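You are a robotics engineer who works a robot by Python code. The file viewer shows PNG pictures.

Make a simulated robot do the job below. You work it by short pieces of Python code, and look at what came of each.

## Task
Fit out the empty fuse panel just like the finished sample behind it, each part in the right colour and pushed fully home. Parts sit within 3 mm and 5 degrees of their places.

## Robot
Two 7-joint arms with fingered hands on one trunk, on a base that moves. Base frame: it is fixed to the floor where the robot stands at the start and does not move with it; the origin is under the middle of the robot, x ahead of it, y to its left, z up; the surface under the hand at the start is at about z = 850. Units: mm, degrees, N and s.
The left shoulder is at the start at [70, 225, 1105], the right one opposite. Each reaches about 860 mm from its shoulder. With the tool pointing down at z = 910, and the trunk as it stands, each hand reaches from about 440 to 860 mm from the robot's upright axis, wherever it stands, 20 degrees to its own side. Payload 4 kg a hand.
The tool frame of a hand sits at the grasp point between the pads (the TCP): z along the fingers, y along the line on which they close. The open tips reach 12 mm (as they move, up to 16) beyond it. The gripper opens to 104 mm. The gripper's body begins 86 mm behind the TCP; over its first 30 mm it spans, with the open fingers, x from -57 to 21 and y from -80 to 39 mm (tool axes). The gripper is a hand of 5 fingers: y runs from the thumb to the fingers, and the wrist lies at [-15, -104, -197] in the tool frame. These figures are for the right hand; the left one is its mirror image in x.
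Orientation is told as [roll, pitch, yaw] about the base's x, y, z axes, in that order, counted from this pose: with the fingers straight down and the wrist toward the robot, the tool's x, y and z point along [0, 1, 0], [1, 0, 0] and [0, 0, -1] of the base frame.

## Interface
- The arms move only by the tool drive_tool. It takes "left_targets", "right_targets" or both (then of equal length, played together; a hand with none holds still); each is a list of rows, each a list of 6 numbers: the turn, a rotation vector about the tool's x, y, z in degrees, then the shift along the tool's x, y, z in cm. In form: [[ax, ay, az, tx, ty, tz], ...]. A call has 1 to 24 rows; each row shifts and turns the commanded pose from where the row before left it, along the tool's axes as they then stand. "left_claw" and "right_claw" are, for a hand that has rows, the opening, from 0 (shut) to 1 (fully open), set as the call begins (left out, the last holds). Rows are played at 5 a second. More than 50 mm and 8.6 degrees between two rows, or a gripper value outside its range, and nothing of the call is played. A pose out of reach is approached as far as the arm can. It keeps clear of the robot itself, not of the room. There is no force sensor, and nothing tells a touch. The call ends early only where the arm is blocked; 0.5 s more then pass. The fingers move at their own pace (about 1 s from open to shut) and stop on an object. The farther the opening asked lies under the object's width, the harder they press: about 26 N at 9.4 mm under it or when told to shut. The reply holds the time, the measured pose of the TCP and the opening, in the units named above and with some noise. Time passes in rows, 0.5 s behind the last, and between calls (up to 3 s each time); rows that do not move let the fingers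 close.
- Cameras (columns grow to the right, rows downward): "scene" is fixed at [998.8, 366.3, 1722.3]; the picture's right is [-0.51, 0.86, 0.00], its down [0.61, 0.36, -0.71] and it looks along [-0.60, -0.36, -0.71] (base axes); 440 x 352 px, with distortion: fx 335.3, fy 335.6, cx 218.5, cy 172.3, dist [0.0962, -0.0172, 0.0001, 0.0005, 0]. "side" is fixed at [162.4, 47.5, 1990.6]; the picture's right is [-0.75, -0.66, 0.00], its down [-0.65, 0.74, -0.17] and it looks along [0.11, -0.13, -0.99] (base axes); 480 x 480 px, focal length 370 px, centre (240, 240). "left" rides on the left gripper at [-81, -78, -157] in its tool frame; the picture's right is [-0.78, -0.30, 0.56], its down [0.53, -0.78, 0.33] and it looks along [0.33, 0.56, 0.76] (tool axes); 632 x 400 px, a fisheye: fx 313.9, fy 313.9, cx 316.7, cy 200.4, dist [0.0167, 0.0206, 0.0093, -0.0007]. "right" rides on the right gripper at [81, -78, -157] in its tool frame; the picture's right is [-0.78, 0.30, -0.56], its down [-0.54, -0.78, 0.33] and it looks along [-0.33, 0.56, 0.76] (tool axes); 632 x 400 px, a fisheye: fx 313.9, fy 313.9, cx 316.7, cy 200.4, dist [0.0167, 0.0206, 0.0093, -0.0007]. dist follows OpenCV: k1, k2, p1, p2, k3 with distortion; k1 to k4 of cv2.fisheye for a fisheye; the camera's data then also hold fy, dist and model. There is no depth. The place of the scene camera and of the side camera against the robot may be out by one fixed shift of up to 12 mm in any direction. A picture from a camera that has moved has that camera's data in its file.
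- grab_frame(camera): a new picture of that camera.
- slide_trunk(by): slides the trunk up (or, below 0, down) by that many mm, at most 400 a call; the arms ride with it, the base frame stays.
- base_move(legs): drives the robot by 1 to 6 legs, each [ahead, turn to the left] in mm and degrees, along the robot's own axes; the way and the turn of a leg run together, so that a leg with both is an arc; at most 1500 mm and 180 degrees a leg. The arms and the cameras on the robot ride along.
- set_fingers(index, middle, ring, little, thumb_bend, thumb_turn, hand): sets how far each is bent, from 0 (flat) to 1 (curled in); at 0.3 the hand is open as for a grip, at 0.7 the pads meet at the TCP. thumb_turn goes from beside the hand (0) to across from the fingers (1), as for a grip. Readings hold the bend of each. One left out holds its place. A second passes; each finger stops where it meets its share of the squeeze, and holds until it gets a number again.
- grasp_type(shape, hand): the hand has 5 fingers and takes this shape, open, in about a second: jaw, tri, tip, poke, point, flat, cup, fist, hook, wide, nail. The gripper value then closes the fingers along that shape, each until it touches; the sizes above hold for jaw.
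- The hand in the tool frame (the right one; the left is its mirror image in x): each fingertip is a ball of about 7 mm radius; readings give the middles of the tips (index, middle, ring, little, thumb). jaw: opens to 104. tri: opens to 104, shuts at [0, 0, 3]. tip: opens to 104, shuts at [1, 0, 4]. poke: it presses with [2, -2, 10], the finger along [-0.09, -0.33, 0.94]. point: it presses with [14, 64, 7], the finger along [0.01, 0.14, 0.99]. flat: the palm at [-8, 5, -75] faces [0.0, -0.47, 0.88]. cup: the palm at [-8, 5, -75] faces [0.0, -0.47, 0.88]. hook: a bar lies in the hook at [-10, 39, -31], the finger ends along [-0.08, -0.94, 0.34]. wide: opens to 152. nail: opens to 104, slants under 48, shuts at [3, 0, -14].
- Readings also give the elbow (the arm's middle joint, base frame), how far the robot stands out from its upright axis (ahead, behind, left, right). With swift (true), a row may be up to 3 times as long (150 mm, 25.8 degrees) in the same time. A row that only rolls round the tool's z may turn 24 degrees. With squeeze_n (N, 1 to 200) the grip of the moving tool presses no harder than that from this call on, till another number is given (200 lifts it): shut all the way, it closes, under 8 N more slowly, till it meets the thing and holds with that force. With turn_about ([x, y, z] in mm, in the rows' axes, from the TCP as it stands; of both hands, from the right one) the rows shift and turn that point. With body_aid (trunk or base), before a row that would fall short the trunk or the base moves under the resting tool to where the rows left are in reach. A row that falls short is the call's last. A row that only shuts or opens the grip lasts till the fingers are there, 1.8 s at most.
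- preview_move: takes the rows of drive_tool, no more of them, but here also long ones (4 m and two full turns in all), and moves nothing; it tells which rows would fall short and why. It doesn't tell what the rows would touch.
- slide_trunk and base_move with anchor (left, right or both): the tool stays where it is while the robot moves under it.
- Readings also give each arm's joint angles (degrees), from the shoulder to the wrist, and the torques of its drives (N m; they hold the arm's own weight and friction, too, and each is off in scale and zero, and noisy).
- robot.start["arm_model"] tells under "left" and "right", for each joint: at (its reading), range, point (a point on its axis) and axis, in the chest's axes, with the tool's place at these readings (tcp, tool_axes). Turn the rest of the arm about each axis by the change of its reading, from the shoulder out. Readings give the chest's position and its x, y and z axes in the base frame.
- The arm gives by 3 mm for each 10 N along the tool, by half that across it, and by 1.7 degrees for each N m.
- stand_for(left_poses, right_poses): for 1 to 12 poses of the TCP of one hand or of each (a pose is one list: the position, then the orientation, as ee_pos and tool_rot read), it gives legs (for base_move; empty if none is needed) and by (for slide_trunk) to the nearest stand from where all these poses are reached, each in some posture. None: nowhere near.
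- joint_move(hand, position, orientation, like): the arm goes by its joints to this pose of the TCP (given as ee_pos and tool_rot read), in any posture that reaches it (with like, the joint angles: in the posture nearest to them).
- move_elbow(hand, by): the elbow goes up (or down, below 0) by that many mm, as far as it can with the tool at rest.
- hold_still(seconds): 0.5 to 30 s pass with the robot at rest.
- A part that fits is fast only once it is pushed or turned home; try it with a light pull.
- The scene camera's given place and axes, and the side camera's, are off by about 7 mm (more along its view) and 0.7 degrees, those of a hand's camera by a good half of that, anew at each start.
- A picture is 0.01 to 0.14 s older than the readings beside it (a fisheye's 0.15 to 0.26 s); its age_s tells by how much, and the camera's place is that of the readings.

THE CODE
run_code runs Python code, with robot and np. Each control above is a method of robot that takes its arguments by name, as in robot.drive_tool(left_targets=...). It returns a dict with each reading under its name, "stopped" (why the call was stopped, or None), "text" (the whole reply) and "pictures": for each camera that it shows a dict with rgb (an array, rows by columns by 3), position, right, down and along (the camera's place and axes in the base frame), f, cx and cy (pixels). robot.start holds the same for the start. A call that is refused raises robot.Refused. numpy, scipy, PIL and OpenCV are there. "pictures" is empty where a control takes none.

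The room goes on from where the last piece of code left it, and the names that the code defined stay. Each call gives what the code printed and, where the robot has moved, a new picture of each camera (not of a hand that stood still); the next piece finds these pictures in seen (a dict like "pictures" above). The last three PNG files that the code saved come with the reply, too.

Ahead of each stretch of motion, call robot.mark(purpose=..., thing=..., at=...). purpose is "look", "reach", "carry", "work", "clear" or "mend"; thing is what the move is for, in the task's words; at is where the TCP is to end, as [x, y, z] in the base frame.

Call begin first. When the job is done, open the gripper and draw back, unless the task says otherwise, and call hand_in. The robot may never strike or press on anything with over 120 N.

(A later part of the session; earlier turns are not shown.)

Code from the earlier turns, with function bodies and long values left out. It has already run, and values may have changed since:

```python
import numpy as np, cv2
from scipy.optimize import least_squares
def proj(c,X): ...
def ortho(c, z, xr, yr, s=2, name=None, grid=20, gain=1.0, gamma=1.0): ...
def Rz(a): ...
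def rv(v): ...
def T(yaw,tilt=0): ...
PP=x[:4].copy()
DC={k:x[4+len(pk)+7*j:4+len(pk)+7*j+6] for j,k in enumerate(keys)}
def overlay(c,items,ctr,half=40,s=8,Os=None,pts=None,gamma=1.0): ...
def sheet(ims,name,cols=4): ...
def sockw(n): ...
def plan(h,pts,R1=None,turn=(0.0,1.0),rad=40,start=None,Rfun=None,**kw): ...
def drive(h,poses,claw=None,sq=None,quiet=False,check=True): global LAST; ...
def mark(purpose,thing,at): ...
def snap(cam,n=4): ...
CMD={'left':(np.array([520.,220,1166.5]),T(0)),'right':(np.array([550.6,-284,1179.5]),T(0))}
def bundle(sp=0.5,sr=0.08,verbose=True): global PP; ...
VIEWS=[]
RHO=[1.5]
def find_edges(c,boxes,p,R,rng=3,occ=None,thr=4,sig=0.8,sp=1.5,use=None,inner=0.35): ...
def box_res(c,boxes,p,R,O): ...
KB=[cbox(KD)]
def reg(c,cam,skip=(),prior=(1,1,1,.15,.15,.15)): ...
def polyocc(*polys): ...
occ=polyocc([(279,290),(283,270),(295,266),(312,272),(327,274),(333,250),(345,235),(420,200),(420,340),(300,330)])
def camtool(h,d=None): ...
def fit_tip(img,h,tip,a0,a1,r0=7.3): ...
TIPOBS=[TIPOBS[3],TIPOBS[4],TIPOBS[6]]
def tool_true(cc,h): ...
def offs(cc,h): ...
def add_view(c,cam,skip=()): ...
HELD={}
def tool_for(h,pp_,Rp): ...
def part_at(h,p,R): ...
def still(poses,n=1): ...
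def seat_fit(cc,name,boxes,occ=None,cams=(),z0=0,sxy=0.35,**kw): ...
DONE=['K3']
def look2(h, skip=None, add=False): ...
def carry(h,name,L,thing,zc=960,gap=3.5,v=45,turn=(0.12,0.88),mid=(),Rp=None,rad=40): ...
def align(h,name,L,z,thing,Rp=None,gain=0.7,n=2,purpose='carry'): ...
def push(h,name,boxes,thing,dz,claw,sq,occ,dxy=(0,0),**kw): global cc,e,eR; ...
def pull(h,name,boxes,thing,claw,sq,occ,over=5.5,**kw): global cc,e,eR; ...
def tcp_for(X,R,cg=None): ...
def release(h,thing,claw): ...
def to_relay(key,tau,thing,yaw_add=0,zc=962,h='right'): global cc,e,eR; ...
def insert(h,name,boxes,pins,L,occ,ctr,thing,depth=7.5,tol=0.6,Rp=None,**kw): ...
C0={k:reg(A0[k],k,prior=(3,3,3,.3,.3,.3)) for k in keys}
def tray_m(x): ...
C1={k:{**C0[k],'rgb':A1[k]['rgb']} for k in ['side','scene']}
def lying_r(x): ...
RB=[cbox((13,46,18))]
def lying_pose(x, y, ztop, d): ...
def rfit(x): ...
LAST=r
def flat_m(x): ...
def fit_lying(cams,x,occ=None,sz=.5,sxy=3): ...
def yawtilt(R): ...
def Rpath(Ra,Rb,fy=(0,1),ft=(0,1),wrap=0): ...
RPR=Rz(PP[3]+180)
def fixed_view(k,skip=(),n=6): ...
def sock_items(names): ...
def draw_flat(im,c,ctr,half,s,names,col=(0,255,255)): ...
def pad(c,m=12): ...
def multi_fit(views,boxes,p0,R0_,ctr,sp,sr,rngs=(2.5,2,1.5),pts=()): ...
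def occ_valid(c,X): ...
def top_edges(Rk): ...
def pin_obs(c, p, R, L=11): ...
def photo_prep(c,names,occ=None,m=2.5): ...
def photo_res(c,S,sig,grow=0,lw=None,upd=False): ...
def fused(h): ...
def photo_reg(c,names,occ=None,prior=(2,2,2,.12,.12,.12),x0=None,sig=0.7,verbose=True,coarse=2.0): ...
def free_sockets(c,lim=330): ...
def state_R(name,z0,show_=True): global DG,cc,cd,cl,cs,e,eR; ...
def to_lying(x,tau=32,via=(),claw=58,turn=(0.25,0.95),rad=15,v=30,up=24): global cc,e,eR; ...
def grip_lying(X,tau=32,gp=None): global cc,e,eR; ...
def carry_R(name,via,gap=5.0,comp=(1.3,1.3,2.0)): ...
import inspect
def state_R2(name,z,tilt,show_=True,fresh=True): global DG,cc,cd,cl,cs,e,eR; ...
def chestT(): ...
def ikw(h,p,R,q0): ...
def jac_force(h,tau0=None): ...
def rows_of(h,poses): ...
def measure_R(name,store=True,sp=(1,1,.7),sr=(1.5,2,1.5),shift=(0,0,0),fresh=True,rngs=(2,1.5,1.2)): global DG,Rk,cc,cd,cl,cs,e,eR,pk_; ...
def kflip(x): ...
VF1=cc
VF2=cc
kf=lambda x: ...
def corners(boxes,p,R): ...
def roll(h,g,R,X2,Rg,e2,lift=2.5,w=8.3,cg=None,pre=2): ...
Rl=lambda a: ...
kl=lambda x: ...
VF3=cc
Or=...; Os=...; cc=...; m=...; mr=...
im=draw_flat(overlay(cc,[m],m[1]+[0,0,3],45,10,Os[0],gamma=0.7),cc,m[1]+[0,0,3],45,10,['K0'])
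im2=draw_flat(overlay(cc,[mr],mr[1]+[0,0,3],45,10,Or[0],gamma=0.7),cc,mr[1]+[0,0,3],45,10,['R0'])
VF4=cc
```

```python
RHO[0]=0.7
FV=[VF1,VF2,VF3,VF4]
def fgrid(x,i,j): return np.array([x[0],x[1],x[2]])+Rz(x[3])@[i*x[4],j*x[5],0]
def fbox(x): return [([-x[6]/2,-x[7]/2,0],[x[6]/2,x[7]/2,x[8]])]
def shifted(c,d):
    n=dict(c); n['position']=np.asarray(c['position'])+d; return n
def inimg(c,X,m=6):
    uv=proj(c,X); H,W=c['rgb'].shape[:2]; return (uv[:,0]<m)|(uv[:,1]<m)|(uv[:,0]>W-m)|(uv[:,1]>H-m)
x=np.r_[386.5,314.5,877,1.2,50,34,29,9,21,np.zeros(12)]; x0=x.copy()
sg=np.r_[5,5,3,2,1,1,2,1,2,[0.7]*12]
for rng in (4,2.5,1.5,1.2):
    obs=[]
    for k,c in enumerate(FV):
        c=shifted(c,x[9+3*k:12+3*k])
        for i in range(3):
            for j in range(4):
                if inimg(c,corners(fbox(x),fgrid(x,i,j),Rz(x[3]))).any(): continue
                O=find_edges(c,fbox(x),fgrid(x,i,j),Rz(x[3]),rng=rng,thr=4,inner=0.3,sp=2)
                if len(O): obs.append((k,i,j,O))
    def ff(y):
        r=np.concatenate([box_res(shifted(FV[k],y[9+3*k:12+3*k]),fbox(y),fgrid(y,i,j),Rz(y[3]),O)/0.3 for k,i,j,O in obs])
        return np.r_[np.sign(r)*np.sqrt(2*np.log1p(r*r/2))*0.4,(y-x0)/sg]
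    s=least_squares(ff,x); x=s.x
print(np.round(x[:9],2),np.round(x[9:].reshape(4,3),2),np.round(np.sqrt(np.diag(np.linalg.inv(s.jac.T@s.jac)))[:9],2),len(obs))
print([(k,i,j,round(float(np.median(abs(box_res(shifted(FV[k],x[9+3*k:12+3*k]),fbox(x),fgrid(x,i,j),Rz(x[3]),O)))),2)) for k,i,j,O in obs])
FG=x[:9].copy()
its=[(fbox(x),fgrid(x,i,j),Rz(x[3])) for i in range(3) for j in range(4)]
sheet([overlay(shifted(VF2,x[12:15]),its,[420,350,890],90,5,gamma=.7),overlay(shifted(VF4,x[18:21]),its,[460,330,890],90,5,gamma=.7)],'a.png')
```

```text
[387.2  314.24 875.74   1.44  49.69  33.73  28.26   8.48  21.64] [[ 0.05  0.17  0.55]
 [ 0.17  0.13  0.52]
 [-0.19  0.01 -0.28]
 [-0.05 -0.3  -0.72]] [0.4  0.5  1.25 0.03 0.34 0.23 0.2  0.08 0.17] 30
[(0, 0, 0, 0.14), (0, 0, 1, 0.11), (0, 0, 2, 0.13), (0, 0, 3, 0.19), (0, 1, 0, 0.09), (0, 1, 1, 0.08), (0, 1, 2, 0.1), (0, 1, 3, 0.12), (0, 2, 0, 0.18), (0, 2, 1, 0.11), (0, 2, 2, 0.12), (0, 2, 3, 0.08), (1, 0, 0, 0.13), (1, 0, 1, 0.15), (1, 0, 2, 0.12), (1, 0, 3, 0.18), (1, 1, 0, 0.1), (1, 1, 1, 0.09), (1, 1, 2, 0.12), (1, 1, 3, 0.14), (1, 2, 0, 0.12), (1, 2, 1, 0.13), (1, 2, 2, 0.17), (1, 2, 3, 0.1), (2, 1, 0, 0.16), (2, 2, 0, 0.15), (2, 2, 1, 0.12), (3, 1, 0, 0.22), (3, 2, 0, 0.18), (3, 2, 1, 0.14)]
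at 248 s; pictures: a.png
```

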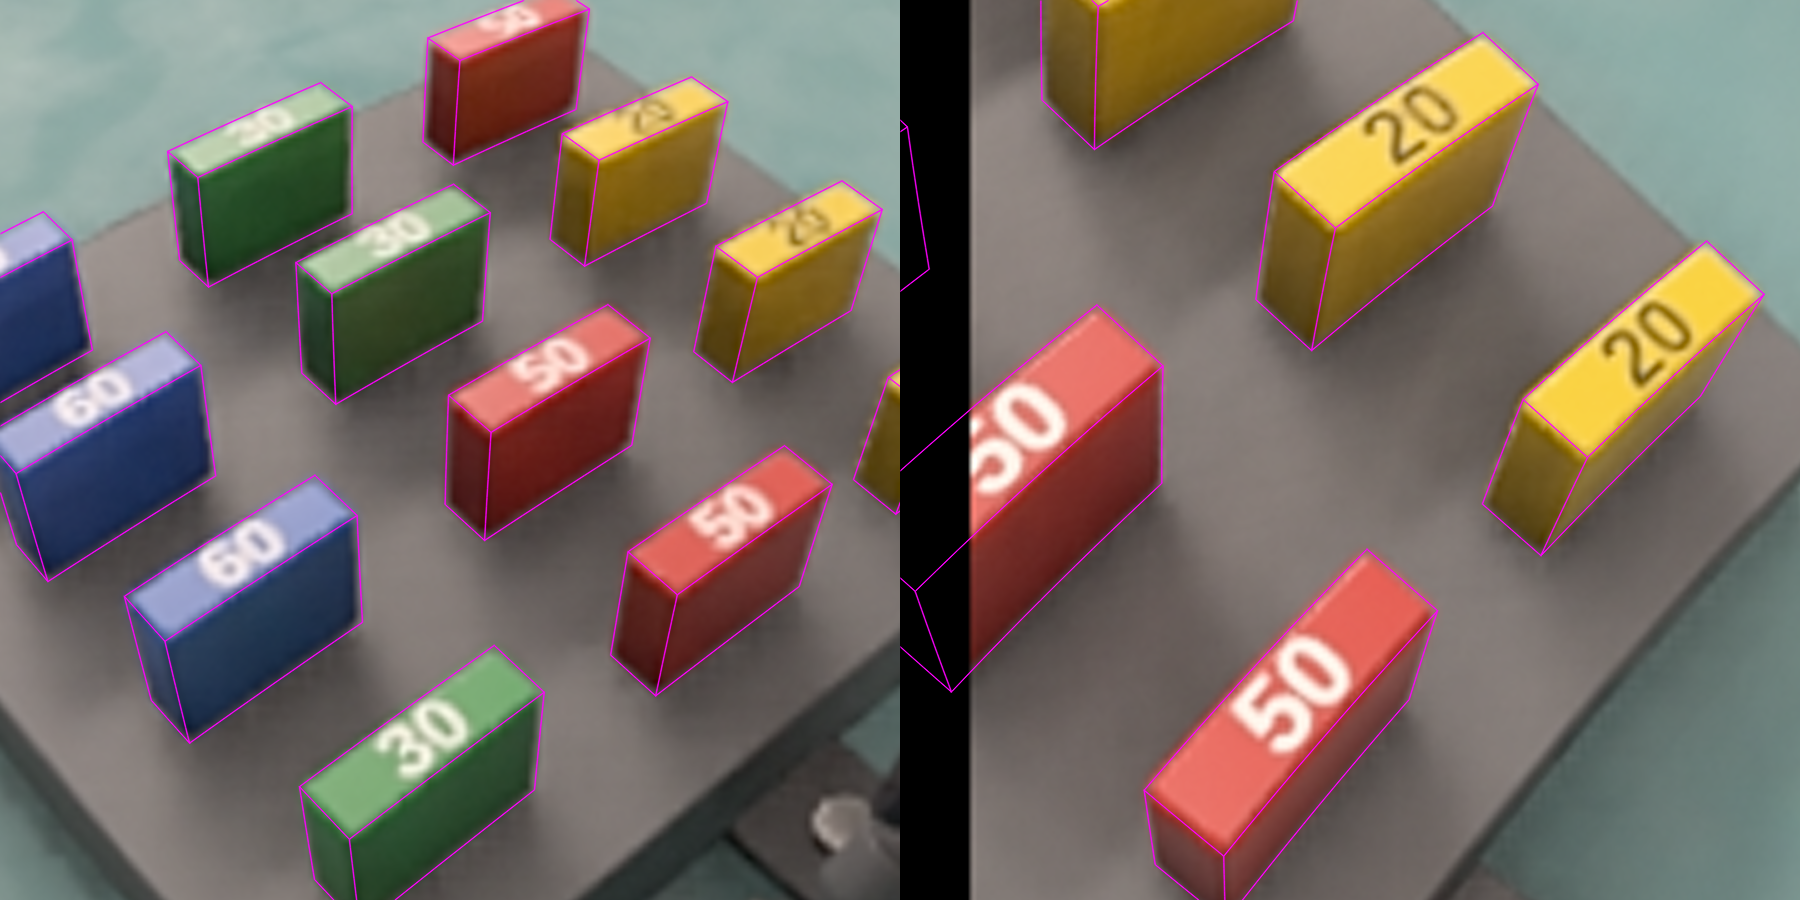

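```python
print(type(C0),C0.keys() if isinstance(C0,dict) else None, C1.keys() if isinstance(C1,dict) else None)
cs=fixed_view('scene')
FV=[VF1,VF2,VF3,VF4,cs,C1['side'] if 'side' in C1 else C0['side'],C1['left'] if 'left' in C1 else C0['left']]
nv=len(FV)
x=np.r_[FG,np.zeros(3*nv)]; x0=x.copy()
sg=np.r_[5,5,3,2,1,1,2,1,2,[0.7]*12,[0.4]*9]
for rng in (2.5,1.5,1.2):
    obs=[]
    for k,c in enumerate(FV):
        c=shifted(c,x[9+3*k:12+3*k])
        for i in range(3):
            for j in range(4):
                if inimg(c,corners(fbox(x),fgrid(x,i,j),Rz(x[3]))).any(): continue
                O=find_edges(c,fbox(x),fgrid(x,i,j),Rz(x[3]),rng=rng,thr=4,inner=0.3 if k<4 else 0,sp=2 if k<4 else 1.2)
                if len(O): obs.append((k,i,j,O))
    def ff(y):
        r=np.concatenate([(box_res(shifted(FV[k],y[9+3*k:12+3*k]),fbox(y),fgrid(y,i,j),Rz(y[3]),O)+(y[9+3*nv+k]*O[:,6] if k>=4 else 0))/0.3 for k,i,j,O in obs])
        return np.r_[np.sign(r)*np.sqrt(2*np.log1p(r*r/2))*0.4,(y[:9+3*nv]-x0)/sg,y[9+3*nv:]/0.5]
    s=least_squares(ff,np.r_[x[:9+3*nv],np.zeros(nv)]); x=s.x
print(np.round(x[:9],2),np.round(x[9:9+3*nv].reshape(nv,3),2),np.round(x[9+3*nv:],2),np.round(np.sqrt(np.diag(np.linalg.inv(s.jac.T@s.jac)))[:9],2),len(obs))
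FG=x[:9].copy()
```

```text
<class 'dict'> dict_keys(['left', 'right', 'side', 'scene']) dict_keys(['side', 'scene'])
[387.62 314.93 874.29   1.45  50.1   34.    28.49   8.55  21.82] [[-0.01  0.27  0.79]
 [ 0.12  0.21  0.47]
 [ 0.27  0.4  -0.21]
 [ 0.38  0.12 -0.77]
 [ 0.   -0.16 -0.01]
 [-0.    0.05  0.01]
 [-0.25 -0.22 -0.06]] [ 0.    0.   -0.   -0.   -0.07  0.15  0.02] [0.29 0.23 0.61 0.03 0.14 0.09 0.1  0.06 0.12] 60
at 248 s; pictures: none, as the robot has not moved
```

```python
FB=fbox(FG); FPINS=[([s*8.3-4,-0.45,-12],[s*8.3+4,0.45,0]) for s in (1,-1)]
def camat(h,p,R):
    ct=camtool(h); n=dict(ct); n['position']=p+R@ct['position']
    for k in ('right','down','along'): n[k]=R@np.asarray(ct[k])
    return n
hand=np.array([(300,190),(345,145),(385,125),(440,135),(640,200),(640,410),(470,410),(430,330),(350,352),(265,335),(262,280),(315,275),(322,235),(300,230)],np.float32)
P=np.array([sockw(f'F{k}')+[dx,0,dz] for k in (0,3,6,9) for dx in (-18,18) for dz in (0,38)])
res=[]
for yaw in range(60,150,8):
  for tau in range(-60,21,8):
    R_=T(yaw,tau)
    for x_ in (380,420,460,500):
      for y_ in (-300,-330):
        for z_ in (925,960):
            p_=np.array([x_,y_,z_],float); c=camat('right',p_,R_); uv=proj(c,P)
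            if (uv[:,0]<12).any() or (uv[:,1]<12).any() or (uv[:,1]>388).any(): continue
            m=max(cv2.pointPolygonTest(hand,(float(u),float(v)),True) for u,v in uv)
            if m>-4: continue
            d0=sockw('F0')-c['position']; d9=sockw('F9')-c['position']
            res.append((round(np.linalg.norm(d0)),yaw,tau,x_,y_,z_,np.round(c['position']).tolist(),round(np.degrees(np.arcsin(-d0[2]/np.linalg.norm(d0)))),round(np.degrees(np.arcsin(-d9[2]/np.linalg.norm(d9)))),round(m)))
res.sort(); print(len(res))
for r_ in res[:25]: print(r_)
```

```text
304
(610, 108, 20, 460, -300, 925, [466.0, -379.0, 1098.0], 21, 40, -23)
(611, 100, -60, 380, -300, 925, [223.0, -406.0, 937.0], 6, 11, -11)
(611, 116, 20, 460, -300, 925, [477.0, -378.0, 1098.0], 21, 40, -5)
(613, 100, -52, 380, -300, 925, [226.0, -406.0, 961.0], 8, 15, -6)
(613, 108, 12, 460, -300, 925, [444.0, -387.0, 1094.0], 21, 39, -28)
(615, 108, -60, 460, -300, 925, [319.0, -427.0, 937.0], 6, 11, -51)
(615, 108, 4, 460, -300, 925, [422.0, -394.0, 1086.0], 20, 38, -34)
(616, 100, -60, 380, -300, 960, [223.0, -406.0, 972.0], 9, 17, -38)
(616, 108, -4, 460, -300, 925, [401.0, -401.0, 1075.0], 19, 36, -39)
(616, 116, 12, 460, -300, 925, [456.0, -388.0, 1094.0], 21, 39, -9)
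(617, 100, -28, 420, -300, 960, [295.0, -401.0, 1062.0], 17, 33, -40)
(617, 108, -52, 460, -300, 925, [322.0, -426.0, 961.0], 8, 15, -51)
(618, 100, -52, 380, -300, 960, [226.0, -406.0, 996.0], 11, 21, -30)
(618, 100, -20, 420, -300, 960, [310.0, -398.0, 1081.0], 19, 36, -34)
(618, 108, -44, 460, -300, 925, [329.0, -424.0, 984.0], 10, 20, -50)
(618, 108, -36, 460, -300, 925, [338.0, -421.0, 1006.0], 12, 24, -49)
(618, 108, -20, 460, -300, 925, [365.0, -412.0, 1046.0], 16, 31, -47)
(618, 108, -12, 420, -300, 925, [342.0, -407.0, 1062.0], 17, 34, -6)
(618, 108, -12, 460, -300, 925, [382.0, -407.0, 1062.0], 17, 34, -45)
(618, 124, 20, 500, -300, 925, [528.0, -375.0, 1098.0], 21, 38, -18)
(619, 100, -12, 420, -300, 960, [328.0, -395.0, 1097.0], 21, 39, -29)
(619, 108, -28, 460, -300, 925, [350.0, -417.0, 1027.0], 14, 27, -48)
(619, 116, 20, 500, -300, 925, [517.0, -378.0, 1098.0], 21, 38, -37)
(620, 100, -4, 420, -300, 960, [348.0, -391.0, 1110.0], 22, 42, -23)
(620, 100, 4, 420, -300, 960, [369.0, -388.0, 1121.0], 23, 44, -15)
at 248 s; pictures: none, as the robot has not moved
```

```python
def drive2(pl,pr,cl_=None,cr_=None):
    global LAST
    n=max(len(pl),len(pr)); pl=pl+[pl[-1]]*(n-len(pl)); pr=pr+[pr[-1]]*(n-len(pr)); assert n<=24
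    kw=dict(left_targets=rows_of('left',pl),right_targets=rows_of('right',pr))
    t=robot.preview_move(**kw)['text']; assert 'every row is in reach' in t and 'short' not in t, t
    if cl_ is not None: kw['left_claw']=cl_/104
    if cr_ is not None: kw['right_claw']=cr_/104
    r=robot.drive_tool(**kw); LAST=r; CMD['left']=pl[-1]; CMD['right']=pr[-1]
    for h in ('left','right'): print(h,r['stopped'],r[h+'_ee_pos'],np.round(np.array(r[h+'_ee_pos'])-CMD[h][0],1),r[h+'_opening'],np.round(r[h+'_joint angles']),r[h+'_elbow'])
    return r
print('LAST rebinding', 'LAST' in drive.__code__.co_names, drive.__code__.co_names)
p,R=CMD['right']; pR0=p+[0,0,-1.0]
CGL=np.array([-0.2,-0.8,4.2]); PITCH=0.0
def TL(yaw): return T(yaw-90)
Xf=fgrid(FG,1,0); Rl_=TL(FG[3]); hvL=tcp_for(Xf+[0,0,14.8],Rl_,CGL)+[0,0,24]
Rpk=T(100,-28); ppk=np.array([420.,-300,960])
CMD_save=dict(CMD); CMD['right']=(pR0,R)
pr=plan('right',[[p[0]-2,p[1]-2,962],[425,-250,975],ppk],Rpk,turn=(0.12,0.97),Rfun=Rpath(R,Rpk),rad=(30,40),v=46,w=8.3,v1=8)
pl=plan('left',[[hvL[0]+3,hvL[1]-3,1010],hvL],Rl_,turn=(0.0,0.85),rad=70,v=44,w=8.3,v1=5)
print(len(pr),len(pl),np.round(hvL,1))
pl=[CMD['left']]*3+pl
n=max(len(pl),len(pr)); PL=pl+[pl[-1]]*(n-len(pl)); PR=pr+[pr[-1]]*(n-len(pr))
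print([round(float(min(np.linalg.norm(a[0]-(b[0]+b[1]@np.array(o))) for o in ([81,-78,-157],[-15,-104,-197],[0,0,0])))) for a,b in zip(PL,PR)])
print(robot.preview_move(left_targets=rows_of('left',PL),right_targets=rows_of('right',PR))['text'][:600])
CMD['right']=CMD_save['right']
```

```text
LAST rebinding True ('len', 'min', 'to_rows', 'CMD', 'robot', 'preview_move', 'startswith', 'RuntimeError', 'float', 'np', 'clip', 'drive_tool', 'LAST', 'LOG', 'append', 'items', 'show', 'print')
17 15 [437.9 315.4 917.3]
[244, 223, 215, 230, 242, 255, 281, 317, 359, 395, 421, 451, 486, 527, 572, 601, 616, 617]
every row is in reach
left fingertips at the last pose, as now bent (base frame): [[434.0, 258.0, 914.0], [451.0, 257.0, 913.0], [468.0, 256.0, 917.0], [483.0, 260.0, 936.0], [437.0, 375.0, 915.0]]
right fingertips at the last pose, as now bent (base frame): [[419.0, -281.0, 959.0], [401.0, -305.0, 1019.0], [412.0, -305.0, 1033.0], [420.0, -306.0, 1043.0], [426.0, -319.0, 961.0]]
at 248 s; pictures: scene, side
```

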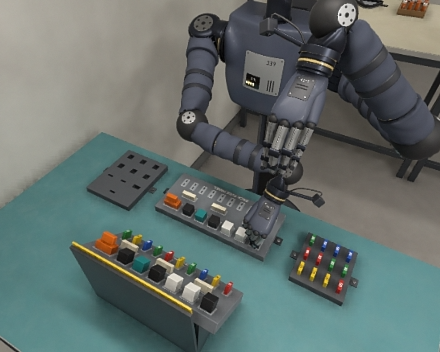

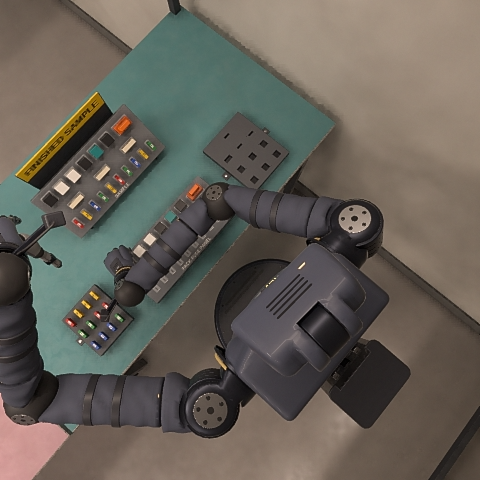

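```python
mark('clear','black relay',pR0+[0,0,50]); drive('right',[(pR0,R)]*2,claw=42,quiet=True)
mark('reach','red fuse',hvL)
r=robot.grasp_type(shape='tri',hand='left'); print(r['left_fingertips'])
r=drive2(still(PL,2),PR,cl_=17)
print(r['left_fingertips'],r['chest position'])
```

```text
[[-9.3, 58.6, 2.5], [8.3, 58.9, 4.3], [24.7, -7.2, -50.0], [36.6, -9.1, -56.5], [0.0, -59.9, 2.0]]
left None [439.0, 317.2, 916.8] [ 1.1  1.8 -0.5] 14.9 [ 38.  69. -46.  99. 108. -72. -72.] [160.9, 530.7, 1142.5]
right None [421.5, -299.4, 962.7] [1.5 0.6 2.7] 40.6 [  88.   89. -106.  119.  120.  -42. -100.] [96.8, -555.2, 1230.9]
[[-7.8, 15.3, 3.6], [8.5, 16.3, 4.2], [25.0, -7.6, -55.7], [35.6, -7.9, -61.5], [0.3, -16.1, 2.8]] [-0.1, -0.5, 1236.7]
at 254 s; pictures: scene, right, left, side
```

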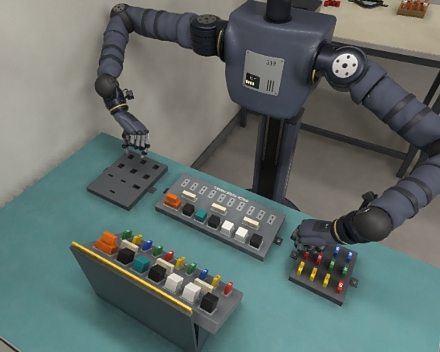

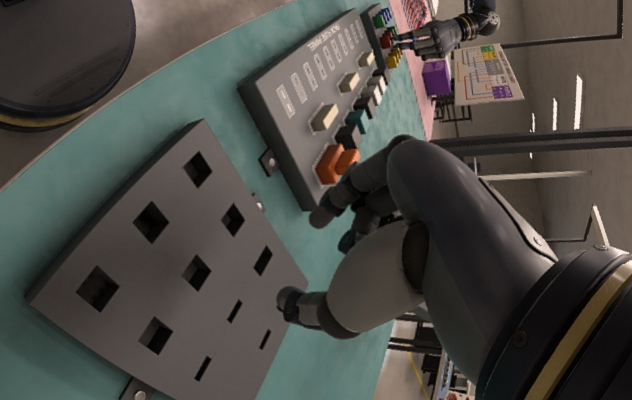

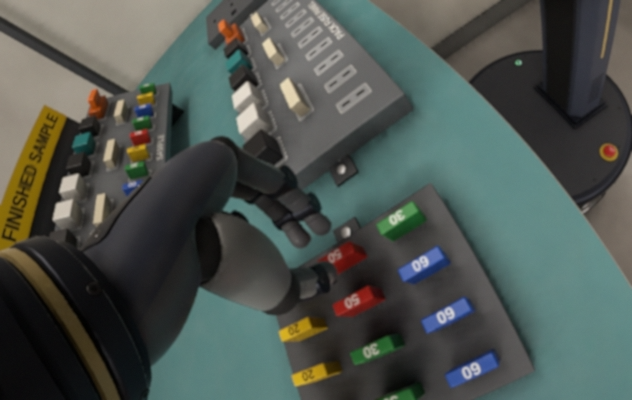

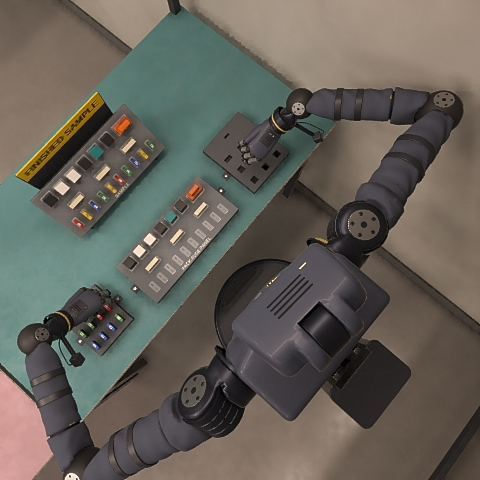

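```python
print(TIPOBS); print(DC); print(len(VIEWS),[v[1] if isinstance(v,(tuple,list)) else v.keys() for v in VIEWS][:3])
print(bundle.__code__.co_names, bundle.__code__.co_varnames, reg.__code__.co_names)
cc=look2('left',add=False); e,eR=offs(cc,'left'); p,R=tool_true(cc,'left')
its=[(FB,fgrid(FG,i,j),Rz(FG[3])) for i in range(3) for j in range(4)]
tp=[p+R@np.array(t) for t in LAST['left_fingertips']]
sheet([overlay(cc,its,Xf+[0,0,25],75,6,gamma=.7,pts=tp),draw_flat(overlay(cc,[(RB,sockw('R0'),RPR),(KB,sockw('K0'),RPR)],sockw('F1')+[20,0,0],75,6,gamma=.7),cc,sockw('F1')+[20,0,0],75,6,['F0','F1','F2','F3'])],'a.png')
```

```text
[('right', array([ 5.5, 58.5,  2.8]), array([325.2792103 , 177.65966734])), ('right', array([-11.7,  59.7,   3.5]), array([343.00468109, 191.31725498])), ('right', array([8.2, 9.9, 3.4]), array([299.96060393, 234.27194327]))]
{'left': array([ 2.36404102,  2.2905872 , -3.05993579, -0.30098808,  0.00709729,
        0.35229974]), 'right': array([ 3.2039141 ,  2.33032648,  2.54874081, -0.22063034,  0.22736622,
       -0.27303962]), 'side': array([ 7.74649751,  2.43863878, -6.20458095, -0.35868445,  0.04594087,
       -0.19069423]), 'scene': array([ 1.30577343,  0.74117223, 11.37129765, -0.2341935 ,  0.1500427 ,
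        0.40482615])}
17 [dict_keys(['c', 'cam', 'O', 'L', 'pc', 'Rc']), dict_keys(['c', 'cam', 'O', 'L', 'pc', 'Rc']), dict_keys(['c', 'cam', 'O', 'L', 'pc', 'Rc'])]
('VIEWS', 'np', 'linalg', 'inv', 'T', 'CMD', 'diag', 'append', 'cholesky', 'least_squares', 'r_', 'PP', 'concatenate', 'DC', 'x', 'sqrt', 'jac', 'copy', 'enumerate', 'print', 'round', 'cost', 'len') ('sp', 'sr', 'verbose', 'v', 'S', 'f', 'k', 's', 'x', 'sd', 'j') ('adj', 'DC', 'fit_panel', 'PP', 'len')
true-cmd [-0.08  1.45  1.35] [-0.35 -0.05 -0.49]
at 254 s; pictures: a.png
```

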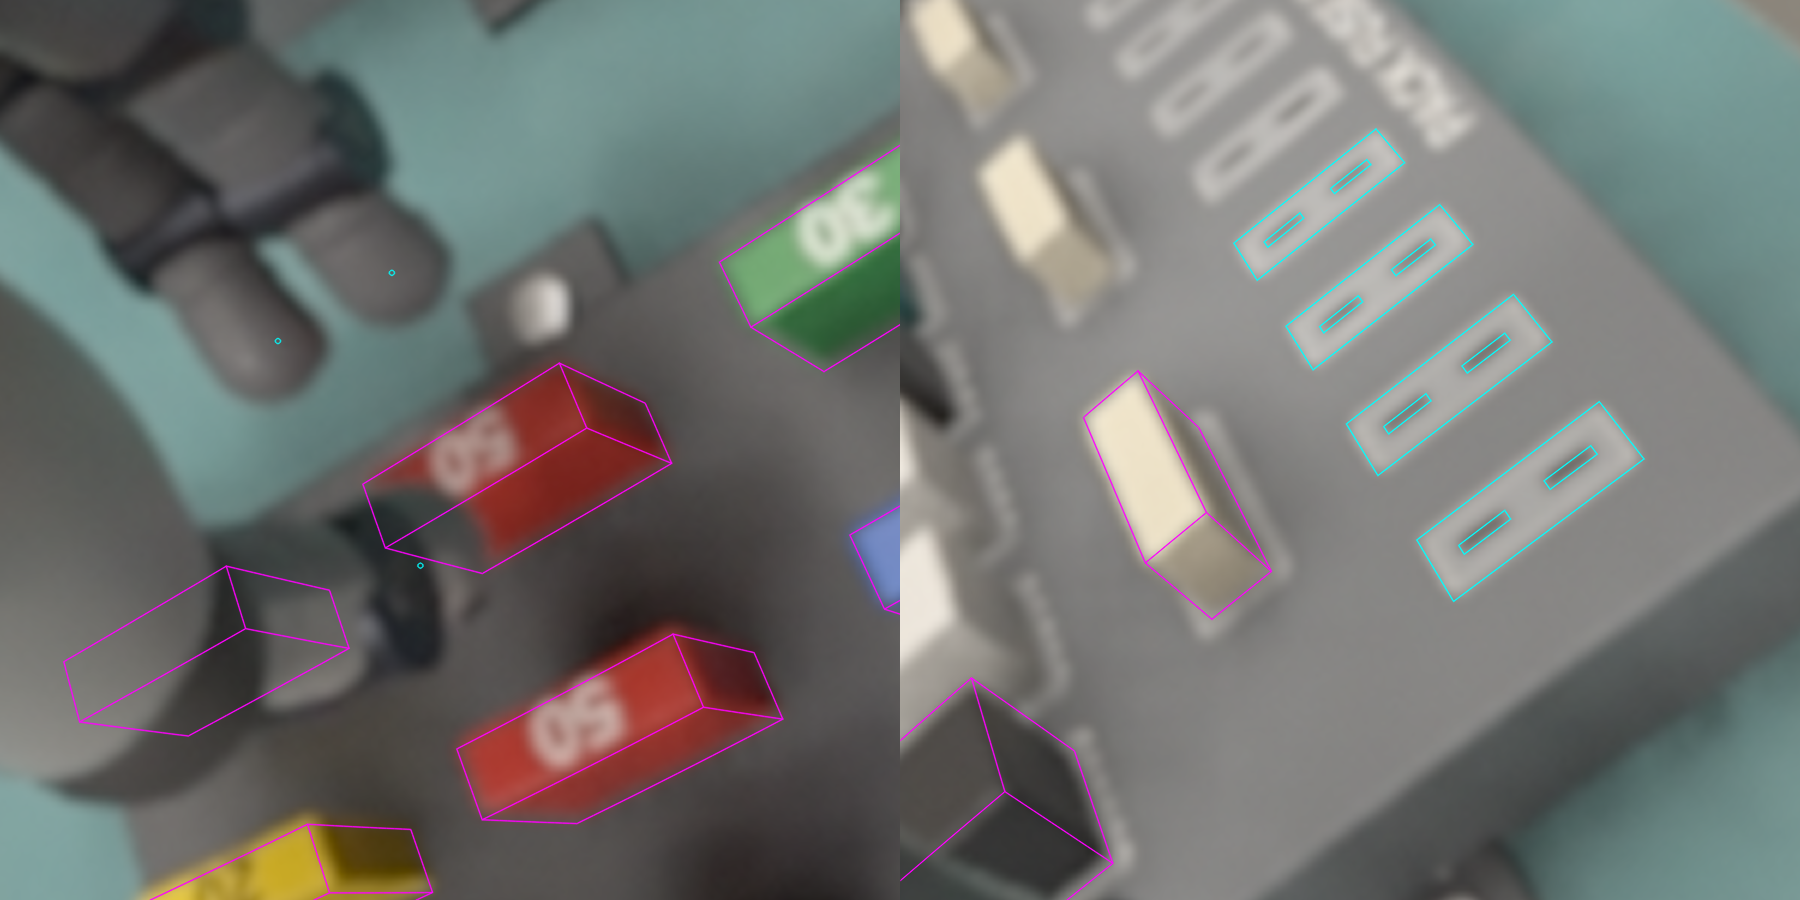

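```python
img=np.asarray(cc['rgb'],np.float32)
tl=np.array(LAST['left_fingertips'])
outs=[]
for i,(a0,a1) in ((0,(-130,35)),(1,(-140,30))):
    xx,q,sc,Pp=fit_tip(img,'left',tl[i],a0,a1); print(i,np.round(xx,2),np.round(q,2),round(xx[2]/sc,2)); outs.append((xx,Pp))
im=np.clip(img,0,255).astype(np.uint8)[195:275,270:350]; im=cv2.resize(im,None,fx=10,fy=10,interpolation=cv2.INTER_CUBIC)
im=(255*(im/255.)**0.7).astype(np.uint8)
for xx,Pp in outs:
    for u,v in Pp: cv2.circle(im,(int((u-270+.5)*10),int((v-195+.5)*10)),2,(0,255,0),-1)
sheet([im],'a.png')
PP_old=np.array(PP).copy(); DC_old={k:v.copy() for k,v in DC.items()}
c_raw=snap('left',4)
print(add_view(c_raw,'left',tuple(DONE)) is not None)
bundle(); print(np.array(PP)-PP_old,{k:np.round(DC[k]-DC_old[k],2) for k in DC})
for i in (0,1): print(np.round(proj(camtool('left'),tl[i])-outs[i][0][:2],2))
```

```text
0 [320.46 224.86  10.19] [320.73 225.89] 6.57
1 [299.65 237.69  10.18] [301.74 237.26] 6.81
True
PP [378.13  25.17 877.86   1.35] [0.46 0.45 0.72 0.08] cost 44.0 18
left [ 2.84  3.28 -4.01 -0.19 -0.09  0.31] [0.75 0.72 0.91 0.09 0.1  0.1 ]
right [ 3.21  2.41  2.49 -0.21  0.22 -0.28] [0.47 0.43 0.7  0.07 0.04 0.06]
[-0.07821678 -0.04696582  0.02642002  0.01490768] {'left': array([ 0.48,  0.98, -0.95,  0.11, -0.1 , -0.04]), 'right': array([ 0.01,  0.08, -0.06,  0.01, -0.  , -0.01]), 'side': array([ 0.08, -0.01, -0.03,  0.  ,  0.  , -0.01]), 'scene': array([ 0.12, -0.06,  0.03,  0.  , -0.01, -0.01])}
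[ 0.03 -0.02]
[ 1.95 -1.49]
at 254 s; pictures: a.png
```

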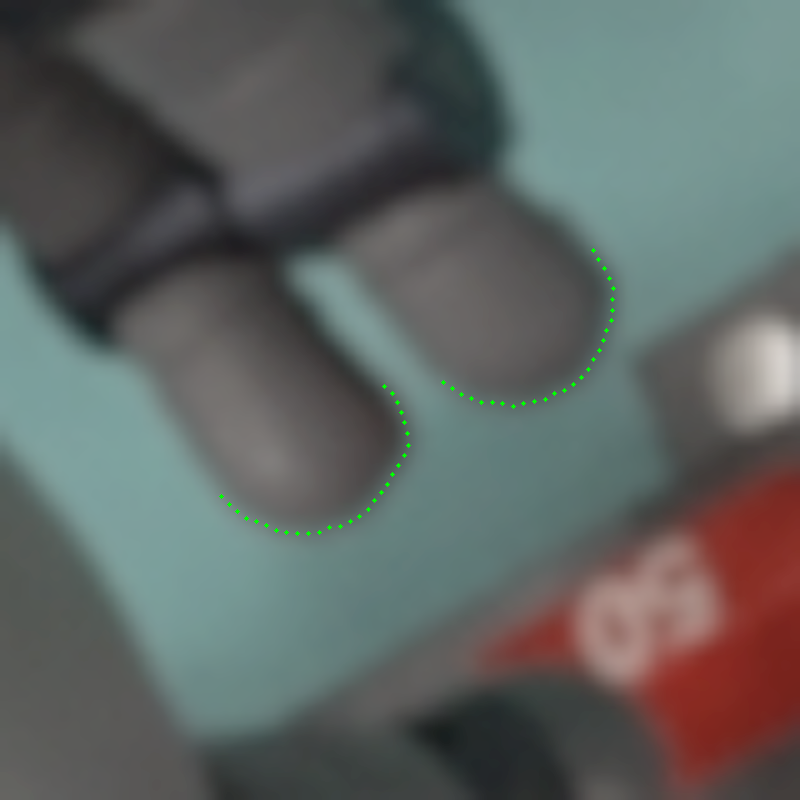

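```python
for i in (0,1): TIPOBS.append(('left',tl[i],outs[i][0][:2]))
bundle(verbose=False); print(np.round(DC['left'],2),[np.round(proj(camtool('left'),tl[i])-outs[i][0][:2],2) for i in (0,1)])
HANDL=[(-10,232),(80,232),(130,187),(200,137),(237,132),(292,162),(308,190),(336,218),(333,240),(314,241),(311,252),(288,252),(268,226),(287,259),(305,259),(331,257),(341,278),(336,298),(313,303),(281,319),(230,303),(203,294),(158,367),(153,410),(-10,410)]
occL=polyocc(HANDL)
LEFTOVER={(i,j) for i in range(3) for j in range(4)}
def tray_fit(c,tgt):
    RHO[0]=0.7
    ks=[k for k in LEFTOVER if not inimg(c,corners(FB,fgrid(FG,*k),Rz(FG[3])),5).any() and np.linalg.norm(fgrid(FG,*k)-fgrid(FG,*tgt))<110]
    x=np.zeros(4); sg=np.array([2,2,.6,.3])
    for rng in (4,2.5,2):
        obs=[(k,find_edges(c,FB,fgrid(FG,*k)+x[:3],Rz(FG[3]),rng=rng,thr=2.5,inner=0.0,sp=1.5,occ=occL)) for k in ks]; obs=[o for o in obs if len(o[1])]
        def ff(y):
            r=np.concatenate([(box_res(c,FB,fgrid(FG,*k)+y[:3],Rz(FG[3]),O)+y[3]*O[:,6])/0.3*(1 if k==tgt else 0.45) for k,O in obs])
            return np.r_[np.sign(r)*np.sqrt(2*np.log1p(r*r/2))*0.6,y/sg]
        s=least_squares(ff,x); x=s.x
    print('tray shift',np.round(x,2),'n',len(obs),'tgt pts',[len(O) for k,O in obs if k==tgt])
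    return fgrid(FG,*tgt)+x[:3],x,obs
PHI=-2.5
def TL(yaw): return T(yaw-90)@rv([PHI,0,0])
CGL=np.array([0.4,-0.1,3.7]); GZ=14.8
cc=look2('left'); e,eR=offs(cc,'left')
Xf,xs,obs=tray_fit(cc,(1,0))
Rg=TL(FG[3]); g=tcp_for(Xf+[0,0,GZ],Rg,CGL)-e; mark('reach','red fuse',g); print(np.round(g-CMD['left'][0],2))
r=drive('left',still(plan('left',[g+[0,0,16],g],eR.T@Rg,turn=(0,0.4),rad=5,v=9,v0=5,v1=3,acc=3),2))
cc=look2('left'); e,eR=offs(cc,'left'); Xf,xs,obs=tray_fit(cc,(1,0)); p,R=tool_true(cc,'left')
print('tips in part',[np.round(Rz(FG[3]).T@(p+R@np.array(r['left_fingertips'][i])-Xf),1) for i in (0,1,4)])
its=[(FB,fgrid(FG,*k)+xs[:3],Rz(FG[3])) for k in LEFTOVER]
sheet([overlay(cc,its,Xf+[0,0,12],55,8,np.vstack([O for k,O in obs]),gamma=.7),overlay(cc,[],Xf+[0,0,12],55,8,gamma=.7)],'a.png')
```

```text
[ 3.17  3.01 -3.89 -0.21 -0.1   0.31] [array([-0.43,  0.29]), array([ 1.5 , -1.19])]
true-cmd [0.07 0.61 1.11] [-0.24 -0.05 -0.48]
tray shift [-0.29 -0.64 -0.66 -0.06] n 8 tgt pts [50]
[ -0.99  -0.4  -26.27]
left t 254.9 stop None pos [437.3 315.9 890.4] d [ 0.4  0.9 -0.6] dR [ 0.1 -0.  -0.3] open 14.9 q [ 36.  69. -49.  96. 110. -69. -76.] chest 1234.2
true-cmd [0.26 0.05 0.5 ] [-0.05 -0.1  -0.43]
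tray shift [-0.34 -1.1  -1.12 -0.08] n 8 tgt pts [26]
tips in part [array([ -7.9, -15.5,  15.4]), array([  8.4, -16.5,  14.8]), array([ 0.1, 15.9, 14.9])]
at 255 s; pictures: scene, left, side, a.png
```

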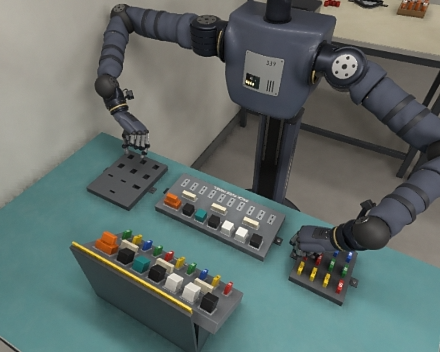

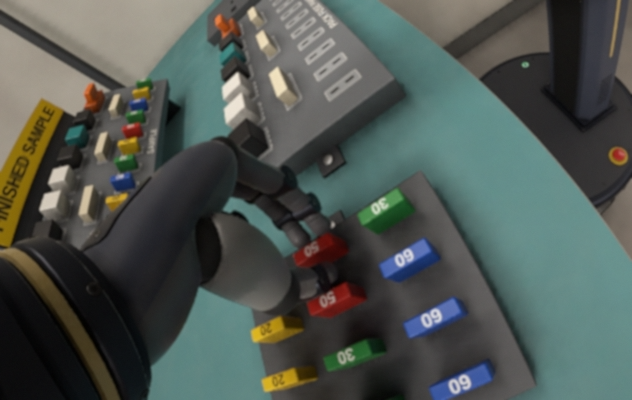

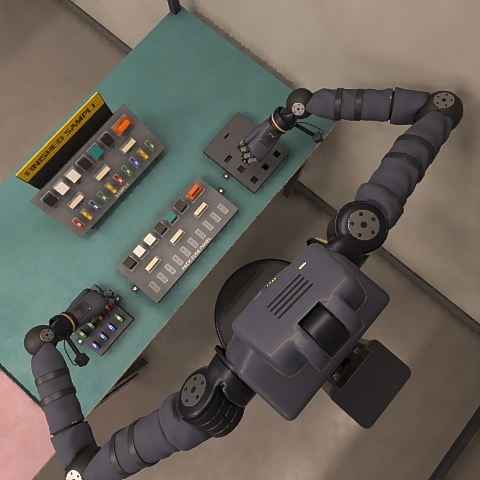

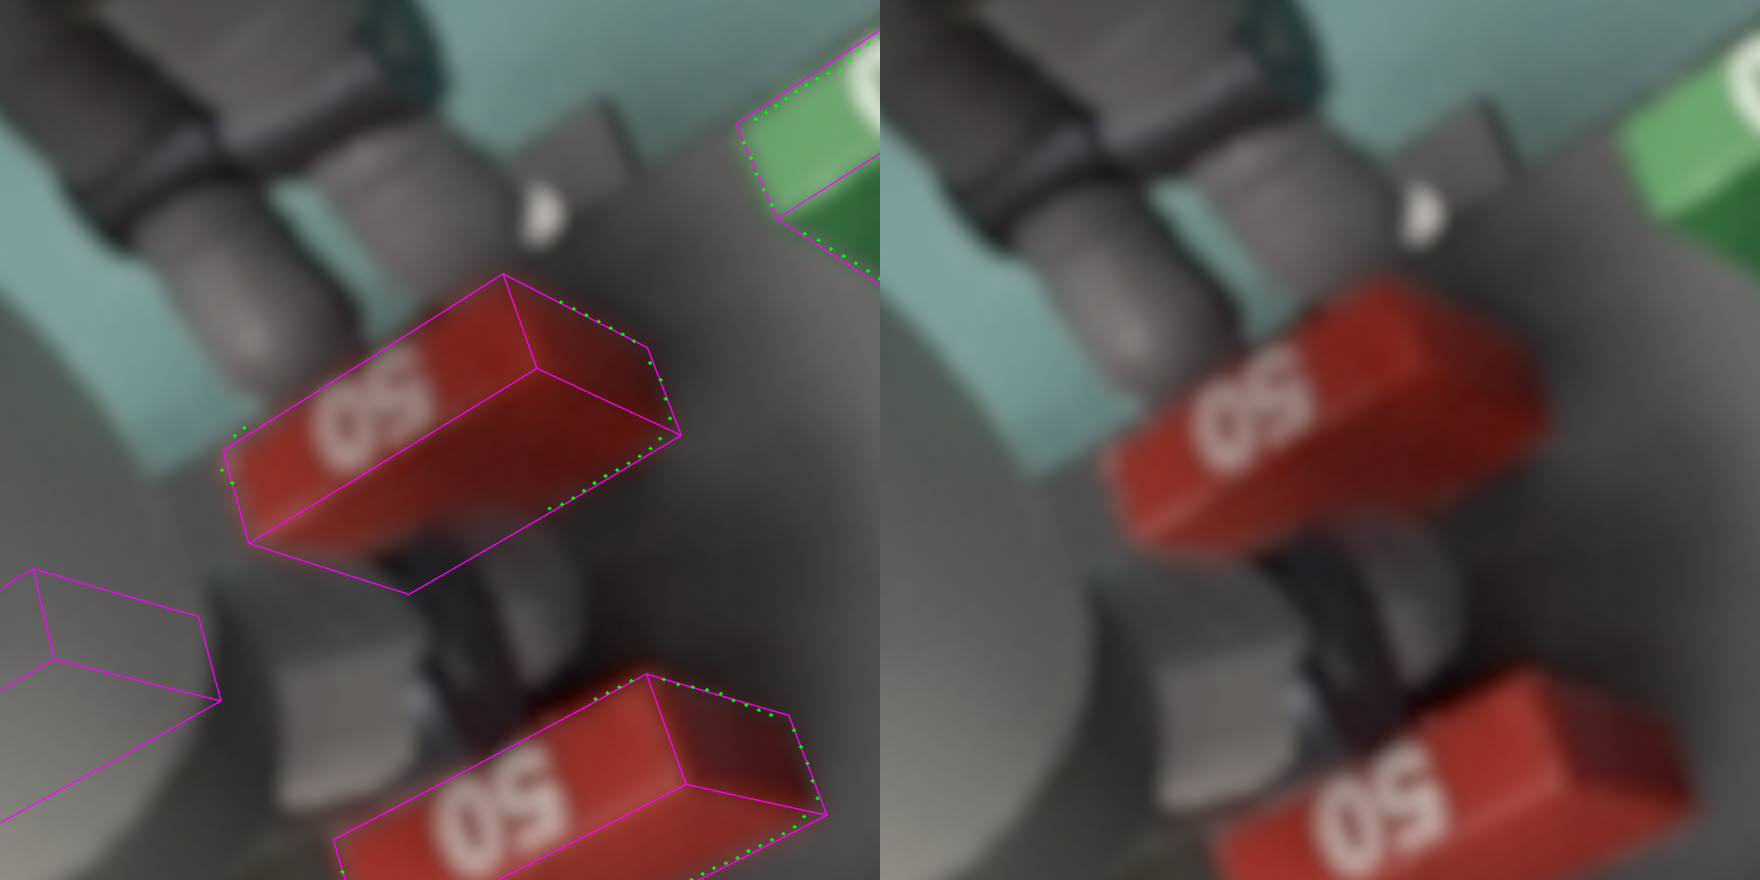

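```python
c_open=cc; Xf_open=Xf.copy(); p_open,R_open=p,R
r=drive('left',[CMD['left']]*5,claw=1.5,sq=9); print(r['left_fingertips'])
cc=look2('left'); e,eR=offs(cc,'left'); Xf,xs,obs=tray_fit(cc,(1,0)); p,R=tool_true(cc,'left')
print('tips in part',[np.round(Rz(FG[3]).T@(p+R@np.array(r['left_fingertips'][i])-Xf),1) for i in (0,1,4)])
its=[(FB,fgrid(FG,*k)+xs[:3],Rz(FG[3])) for k in LEFTOVER]
print(np.round(proj(cc,corners(FB,Xf,Rz(FG[3]))),1))
sheet([overlay(cc,its,Xf+[0,0,12],45,10,gamma=.6),overlay(cc,[],Xf+[0,0,12],45,10,gamma=.6)],'a.png')
print(proj(cc,Xf+[0,0,12]))
```

```text
left t 256.9 stop None pos [437.4 315.8 890.5] d [ 0.5  0.8 -0.5] dR [ 0.1 -0.  -0.2] open 3.1 q [ 36.  69. -49.  96. 110. -69. -76.] chest 1234.2
[[-9.2, 7.6, 3.8], [9.2, 8.7, 4.4], [25.6, -6.3, -64.3], [36.0, -5.6, -69.0], [0.5, -11.2, 3.0]]
true-cmd [-0.08 -0.19  0.47] [-0.04 -0.09 -0.42]
tray shift [-0.31 -0.8  -0.99 -0.07] n 8 tgt pts [27]
tips in part [array([-9.7, -8.3, 14.7]), array([ 8.7, -9.4, 14.1]), array([-0.1, 10.5, 14.7])]
[[345.  241.8]
 [326.9 232.6]
 [349.3 252.8]
 [331.2 244.5]
 [311.8 261.8]
 [291.9 254.7]
 [315.2 272.6]
 [295.1 266.3]]
[319.75583741 253.47794613]
at 257 s; pictures: scene, left, side, a.png
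```

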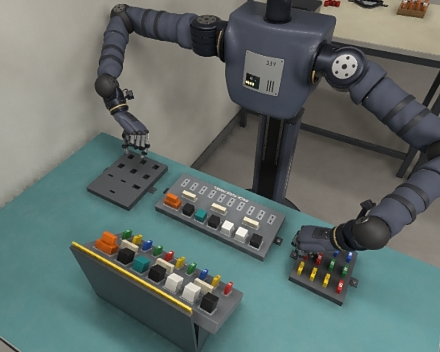

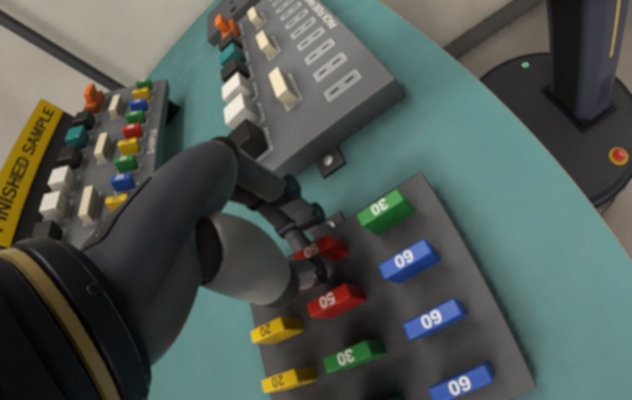

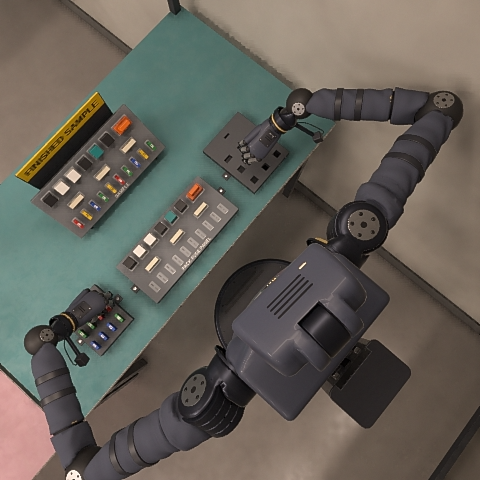

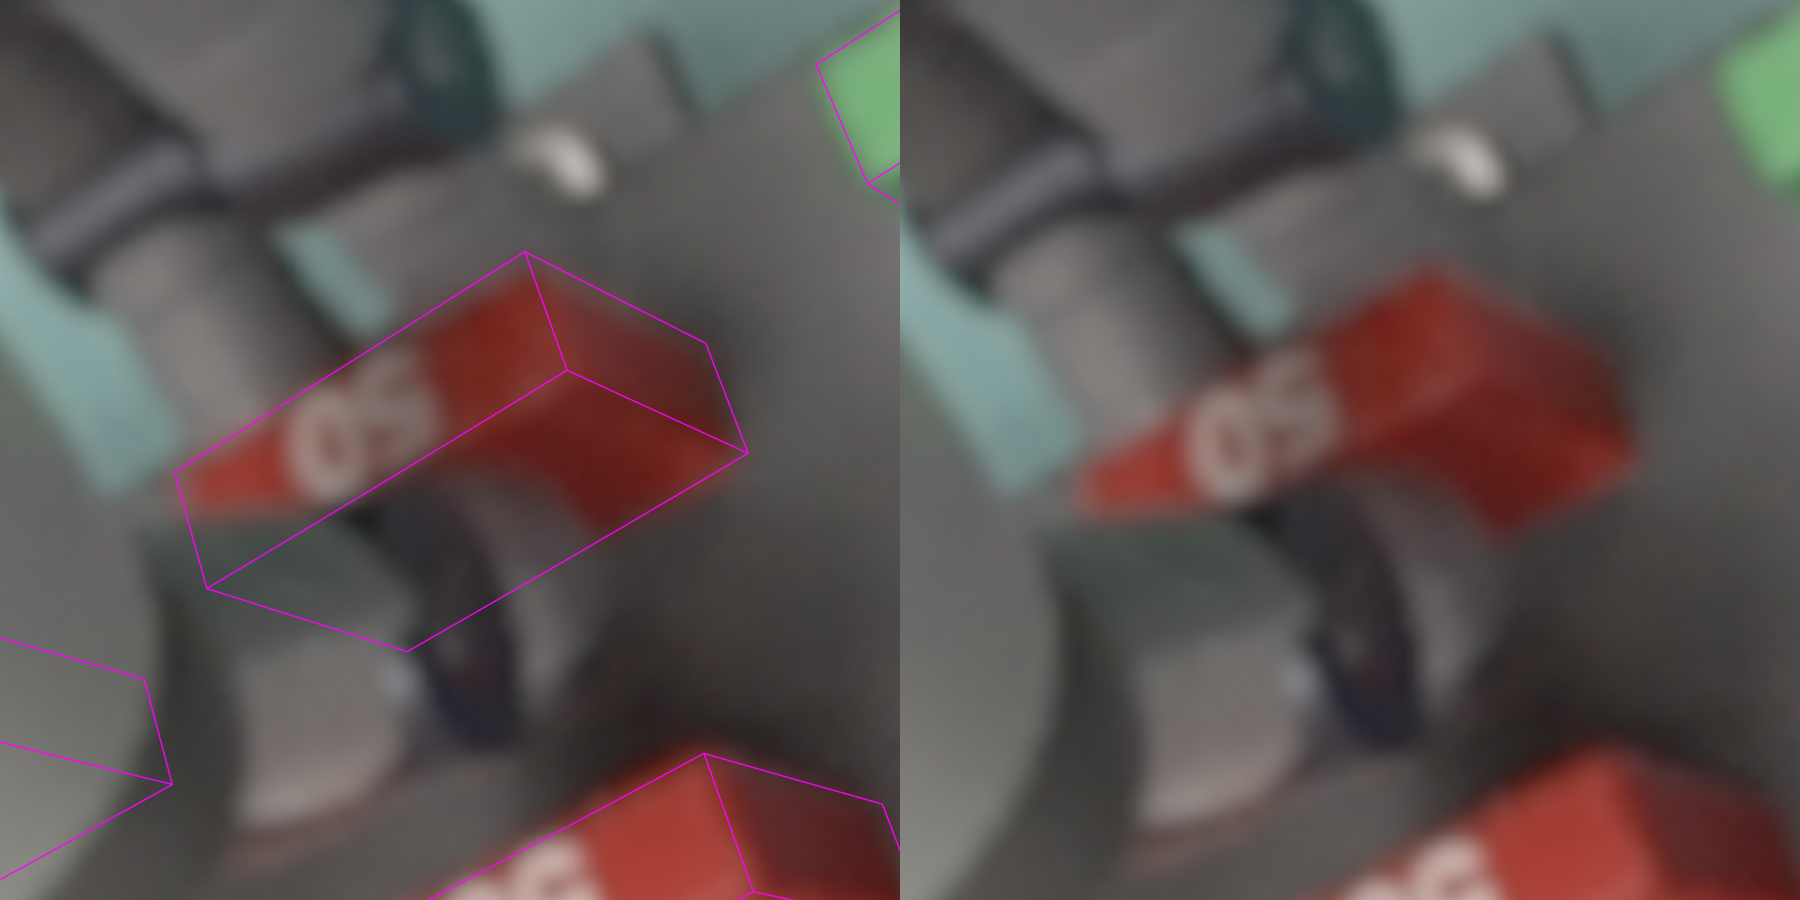

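```python
HELD['left']=(R.T@(Xf+[0,0.5,0]-p),R.T@Rz(FG[3])); print(np.round(HELD['left'][0],2))
FL=12
hv,Rh=tool_for('left',sockw('F0')+[0,0,FL+5.5],Rz(PP[3])); hv=hv-[0.3,0.3,0.5]; p=CMD['left'][0]; mark('carry','red fuse',hv)
ps=[(p+[0,0,4],CMD['left'][1]),(p+[0,0,12],CMD['left'][1])]
ps=ps+plan('left',[[p[0],p[1],944],[hv[0],hv[1],944],hv],Rh,start=ps[-1],rad=(22,20),v=40,v0=14,v1=4,acc=12); print(len(ps))
r=drive('left',still(ps,2)); print(r['left_fingertips'])
cc=look2('left',('F0',),add=True); e,eR=offs(cc,'left'); p,R=tool_true(cc,'left'); pk_,Rk=part_at('left',p,R)
cr=look2('right',('F0',)); cs=fixed_view('scene',('F0',))
it=[(FB+FPINS,pk_,Rk)]; ctr=pk_+[0,0,2]
sheet([draw_flat(overlay(cc,it,ctr,45,10,gamma=.6),cc,ctr,45,10,['F0']),overlay(cc,[],ctr,45,10,gamma=.6)],'a.png')
sheet([draw_flat(overlay(cr,it,ctr,20,22,gamma=.6),cr,ctr,20,22,['F0']),overlay(cr,[],ctr,20,22,gamma=.6),overlay(cs,it,ctr,20,22,gamma=.6),overlay(cs,[],ctr,20,22,gamma=.6)],'b.png',2)
```

```text
[ 0.55 -1.8  18.12]
10
left t 259.4 stop None pos [375.1 181.  911.5] d [ 1.5 -0.1 -1.4] dR [0.1 0.  0.3] open 3.4 q [ 36.  65. -53. 121.  93. -60. -47.] chest 1235.6
[[-9.2, 7.6, 3.8], [8.4, 7.7, 3.9], [25.2, -4.3, -64.5], [36.9, -6.1, -71.2], [-0.6, -11.2, 3.0]]
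true-cmd [-0.27 -0.22 -0.26] [0.07 0.05 0.11]
at 259 s; pictures: scene, left, side, a.png, b.png
```

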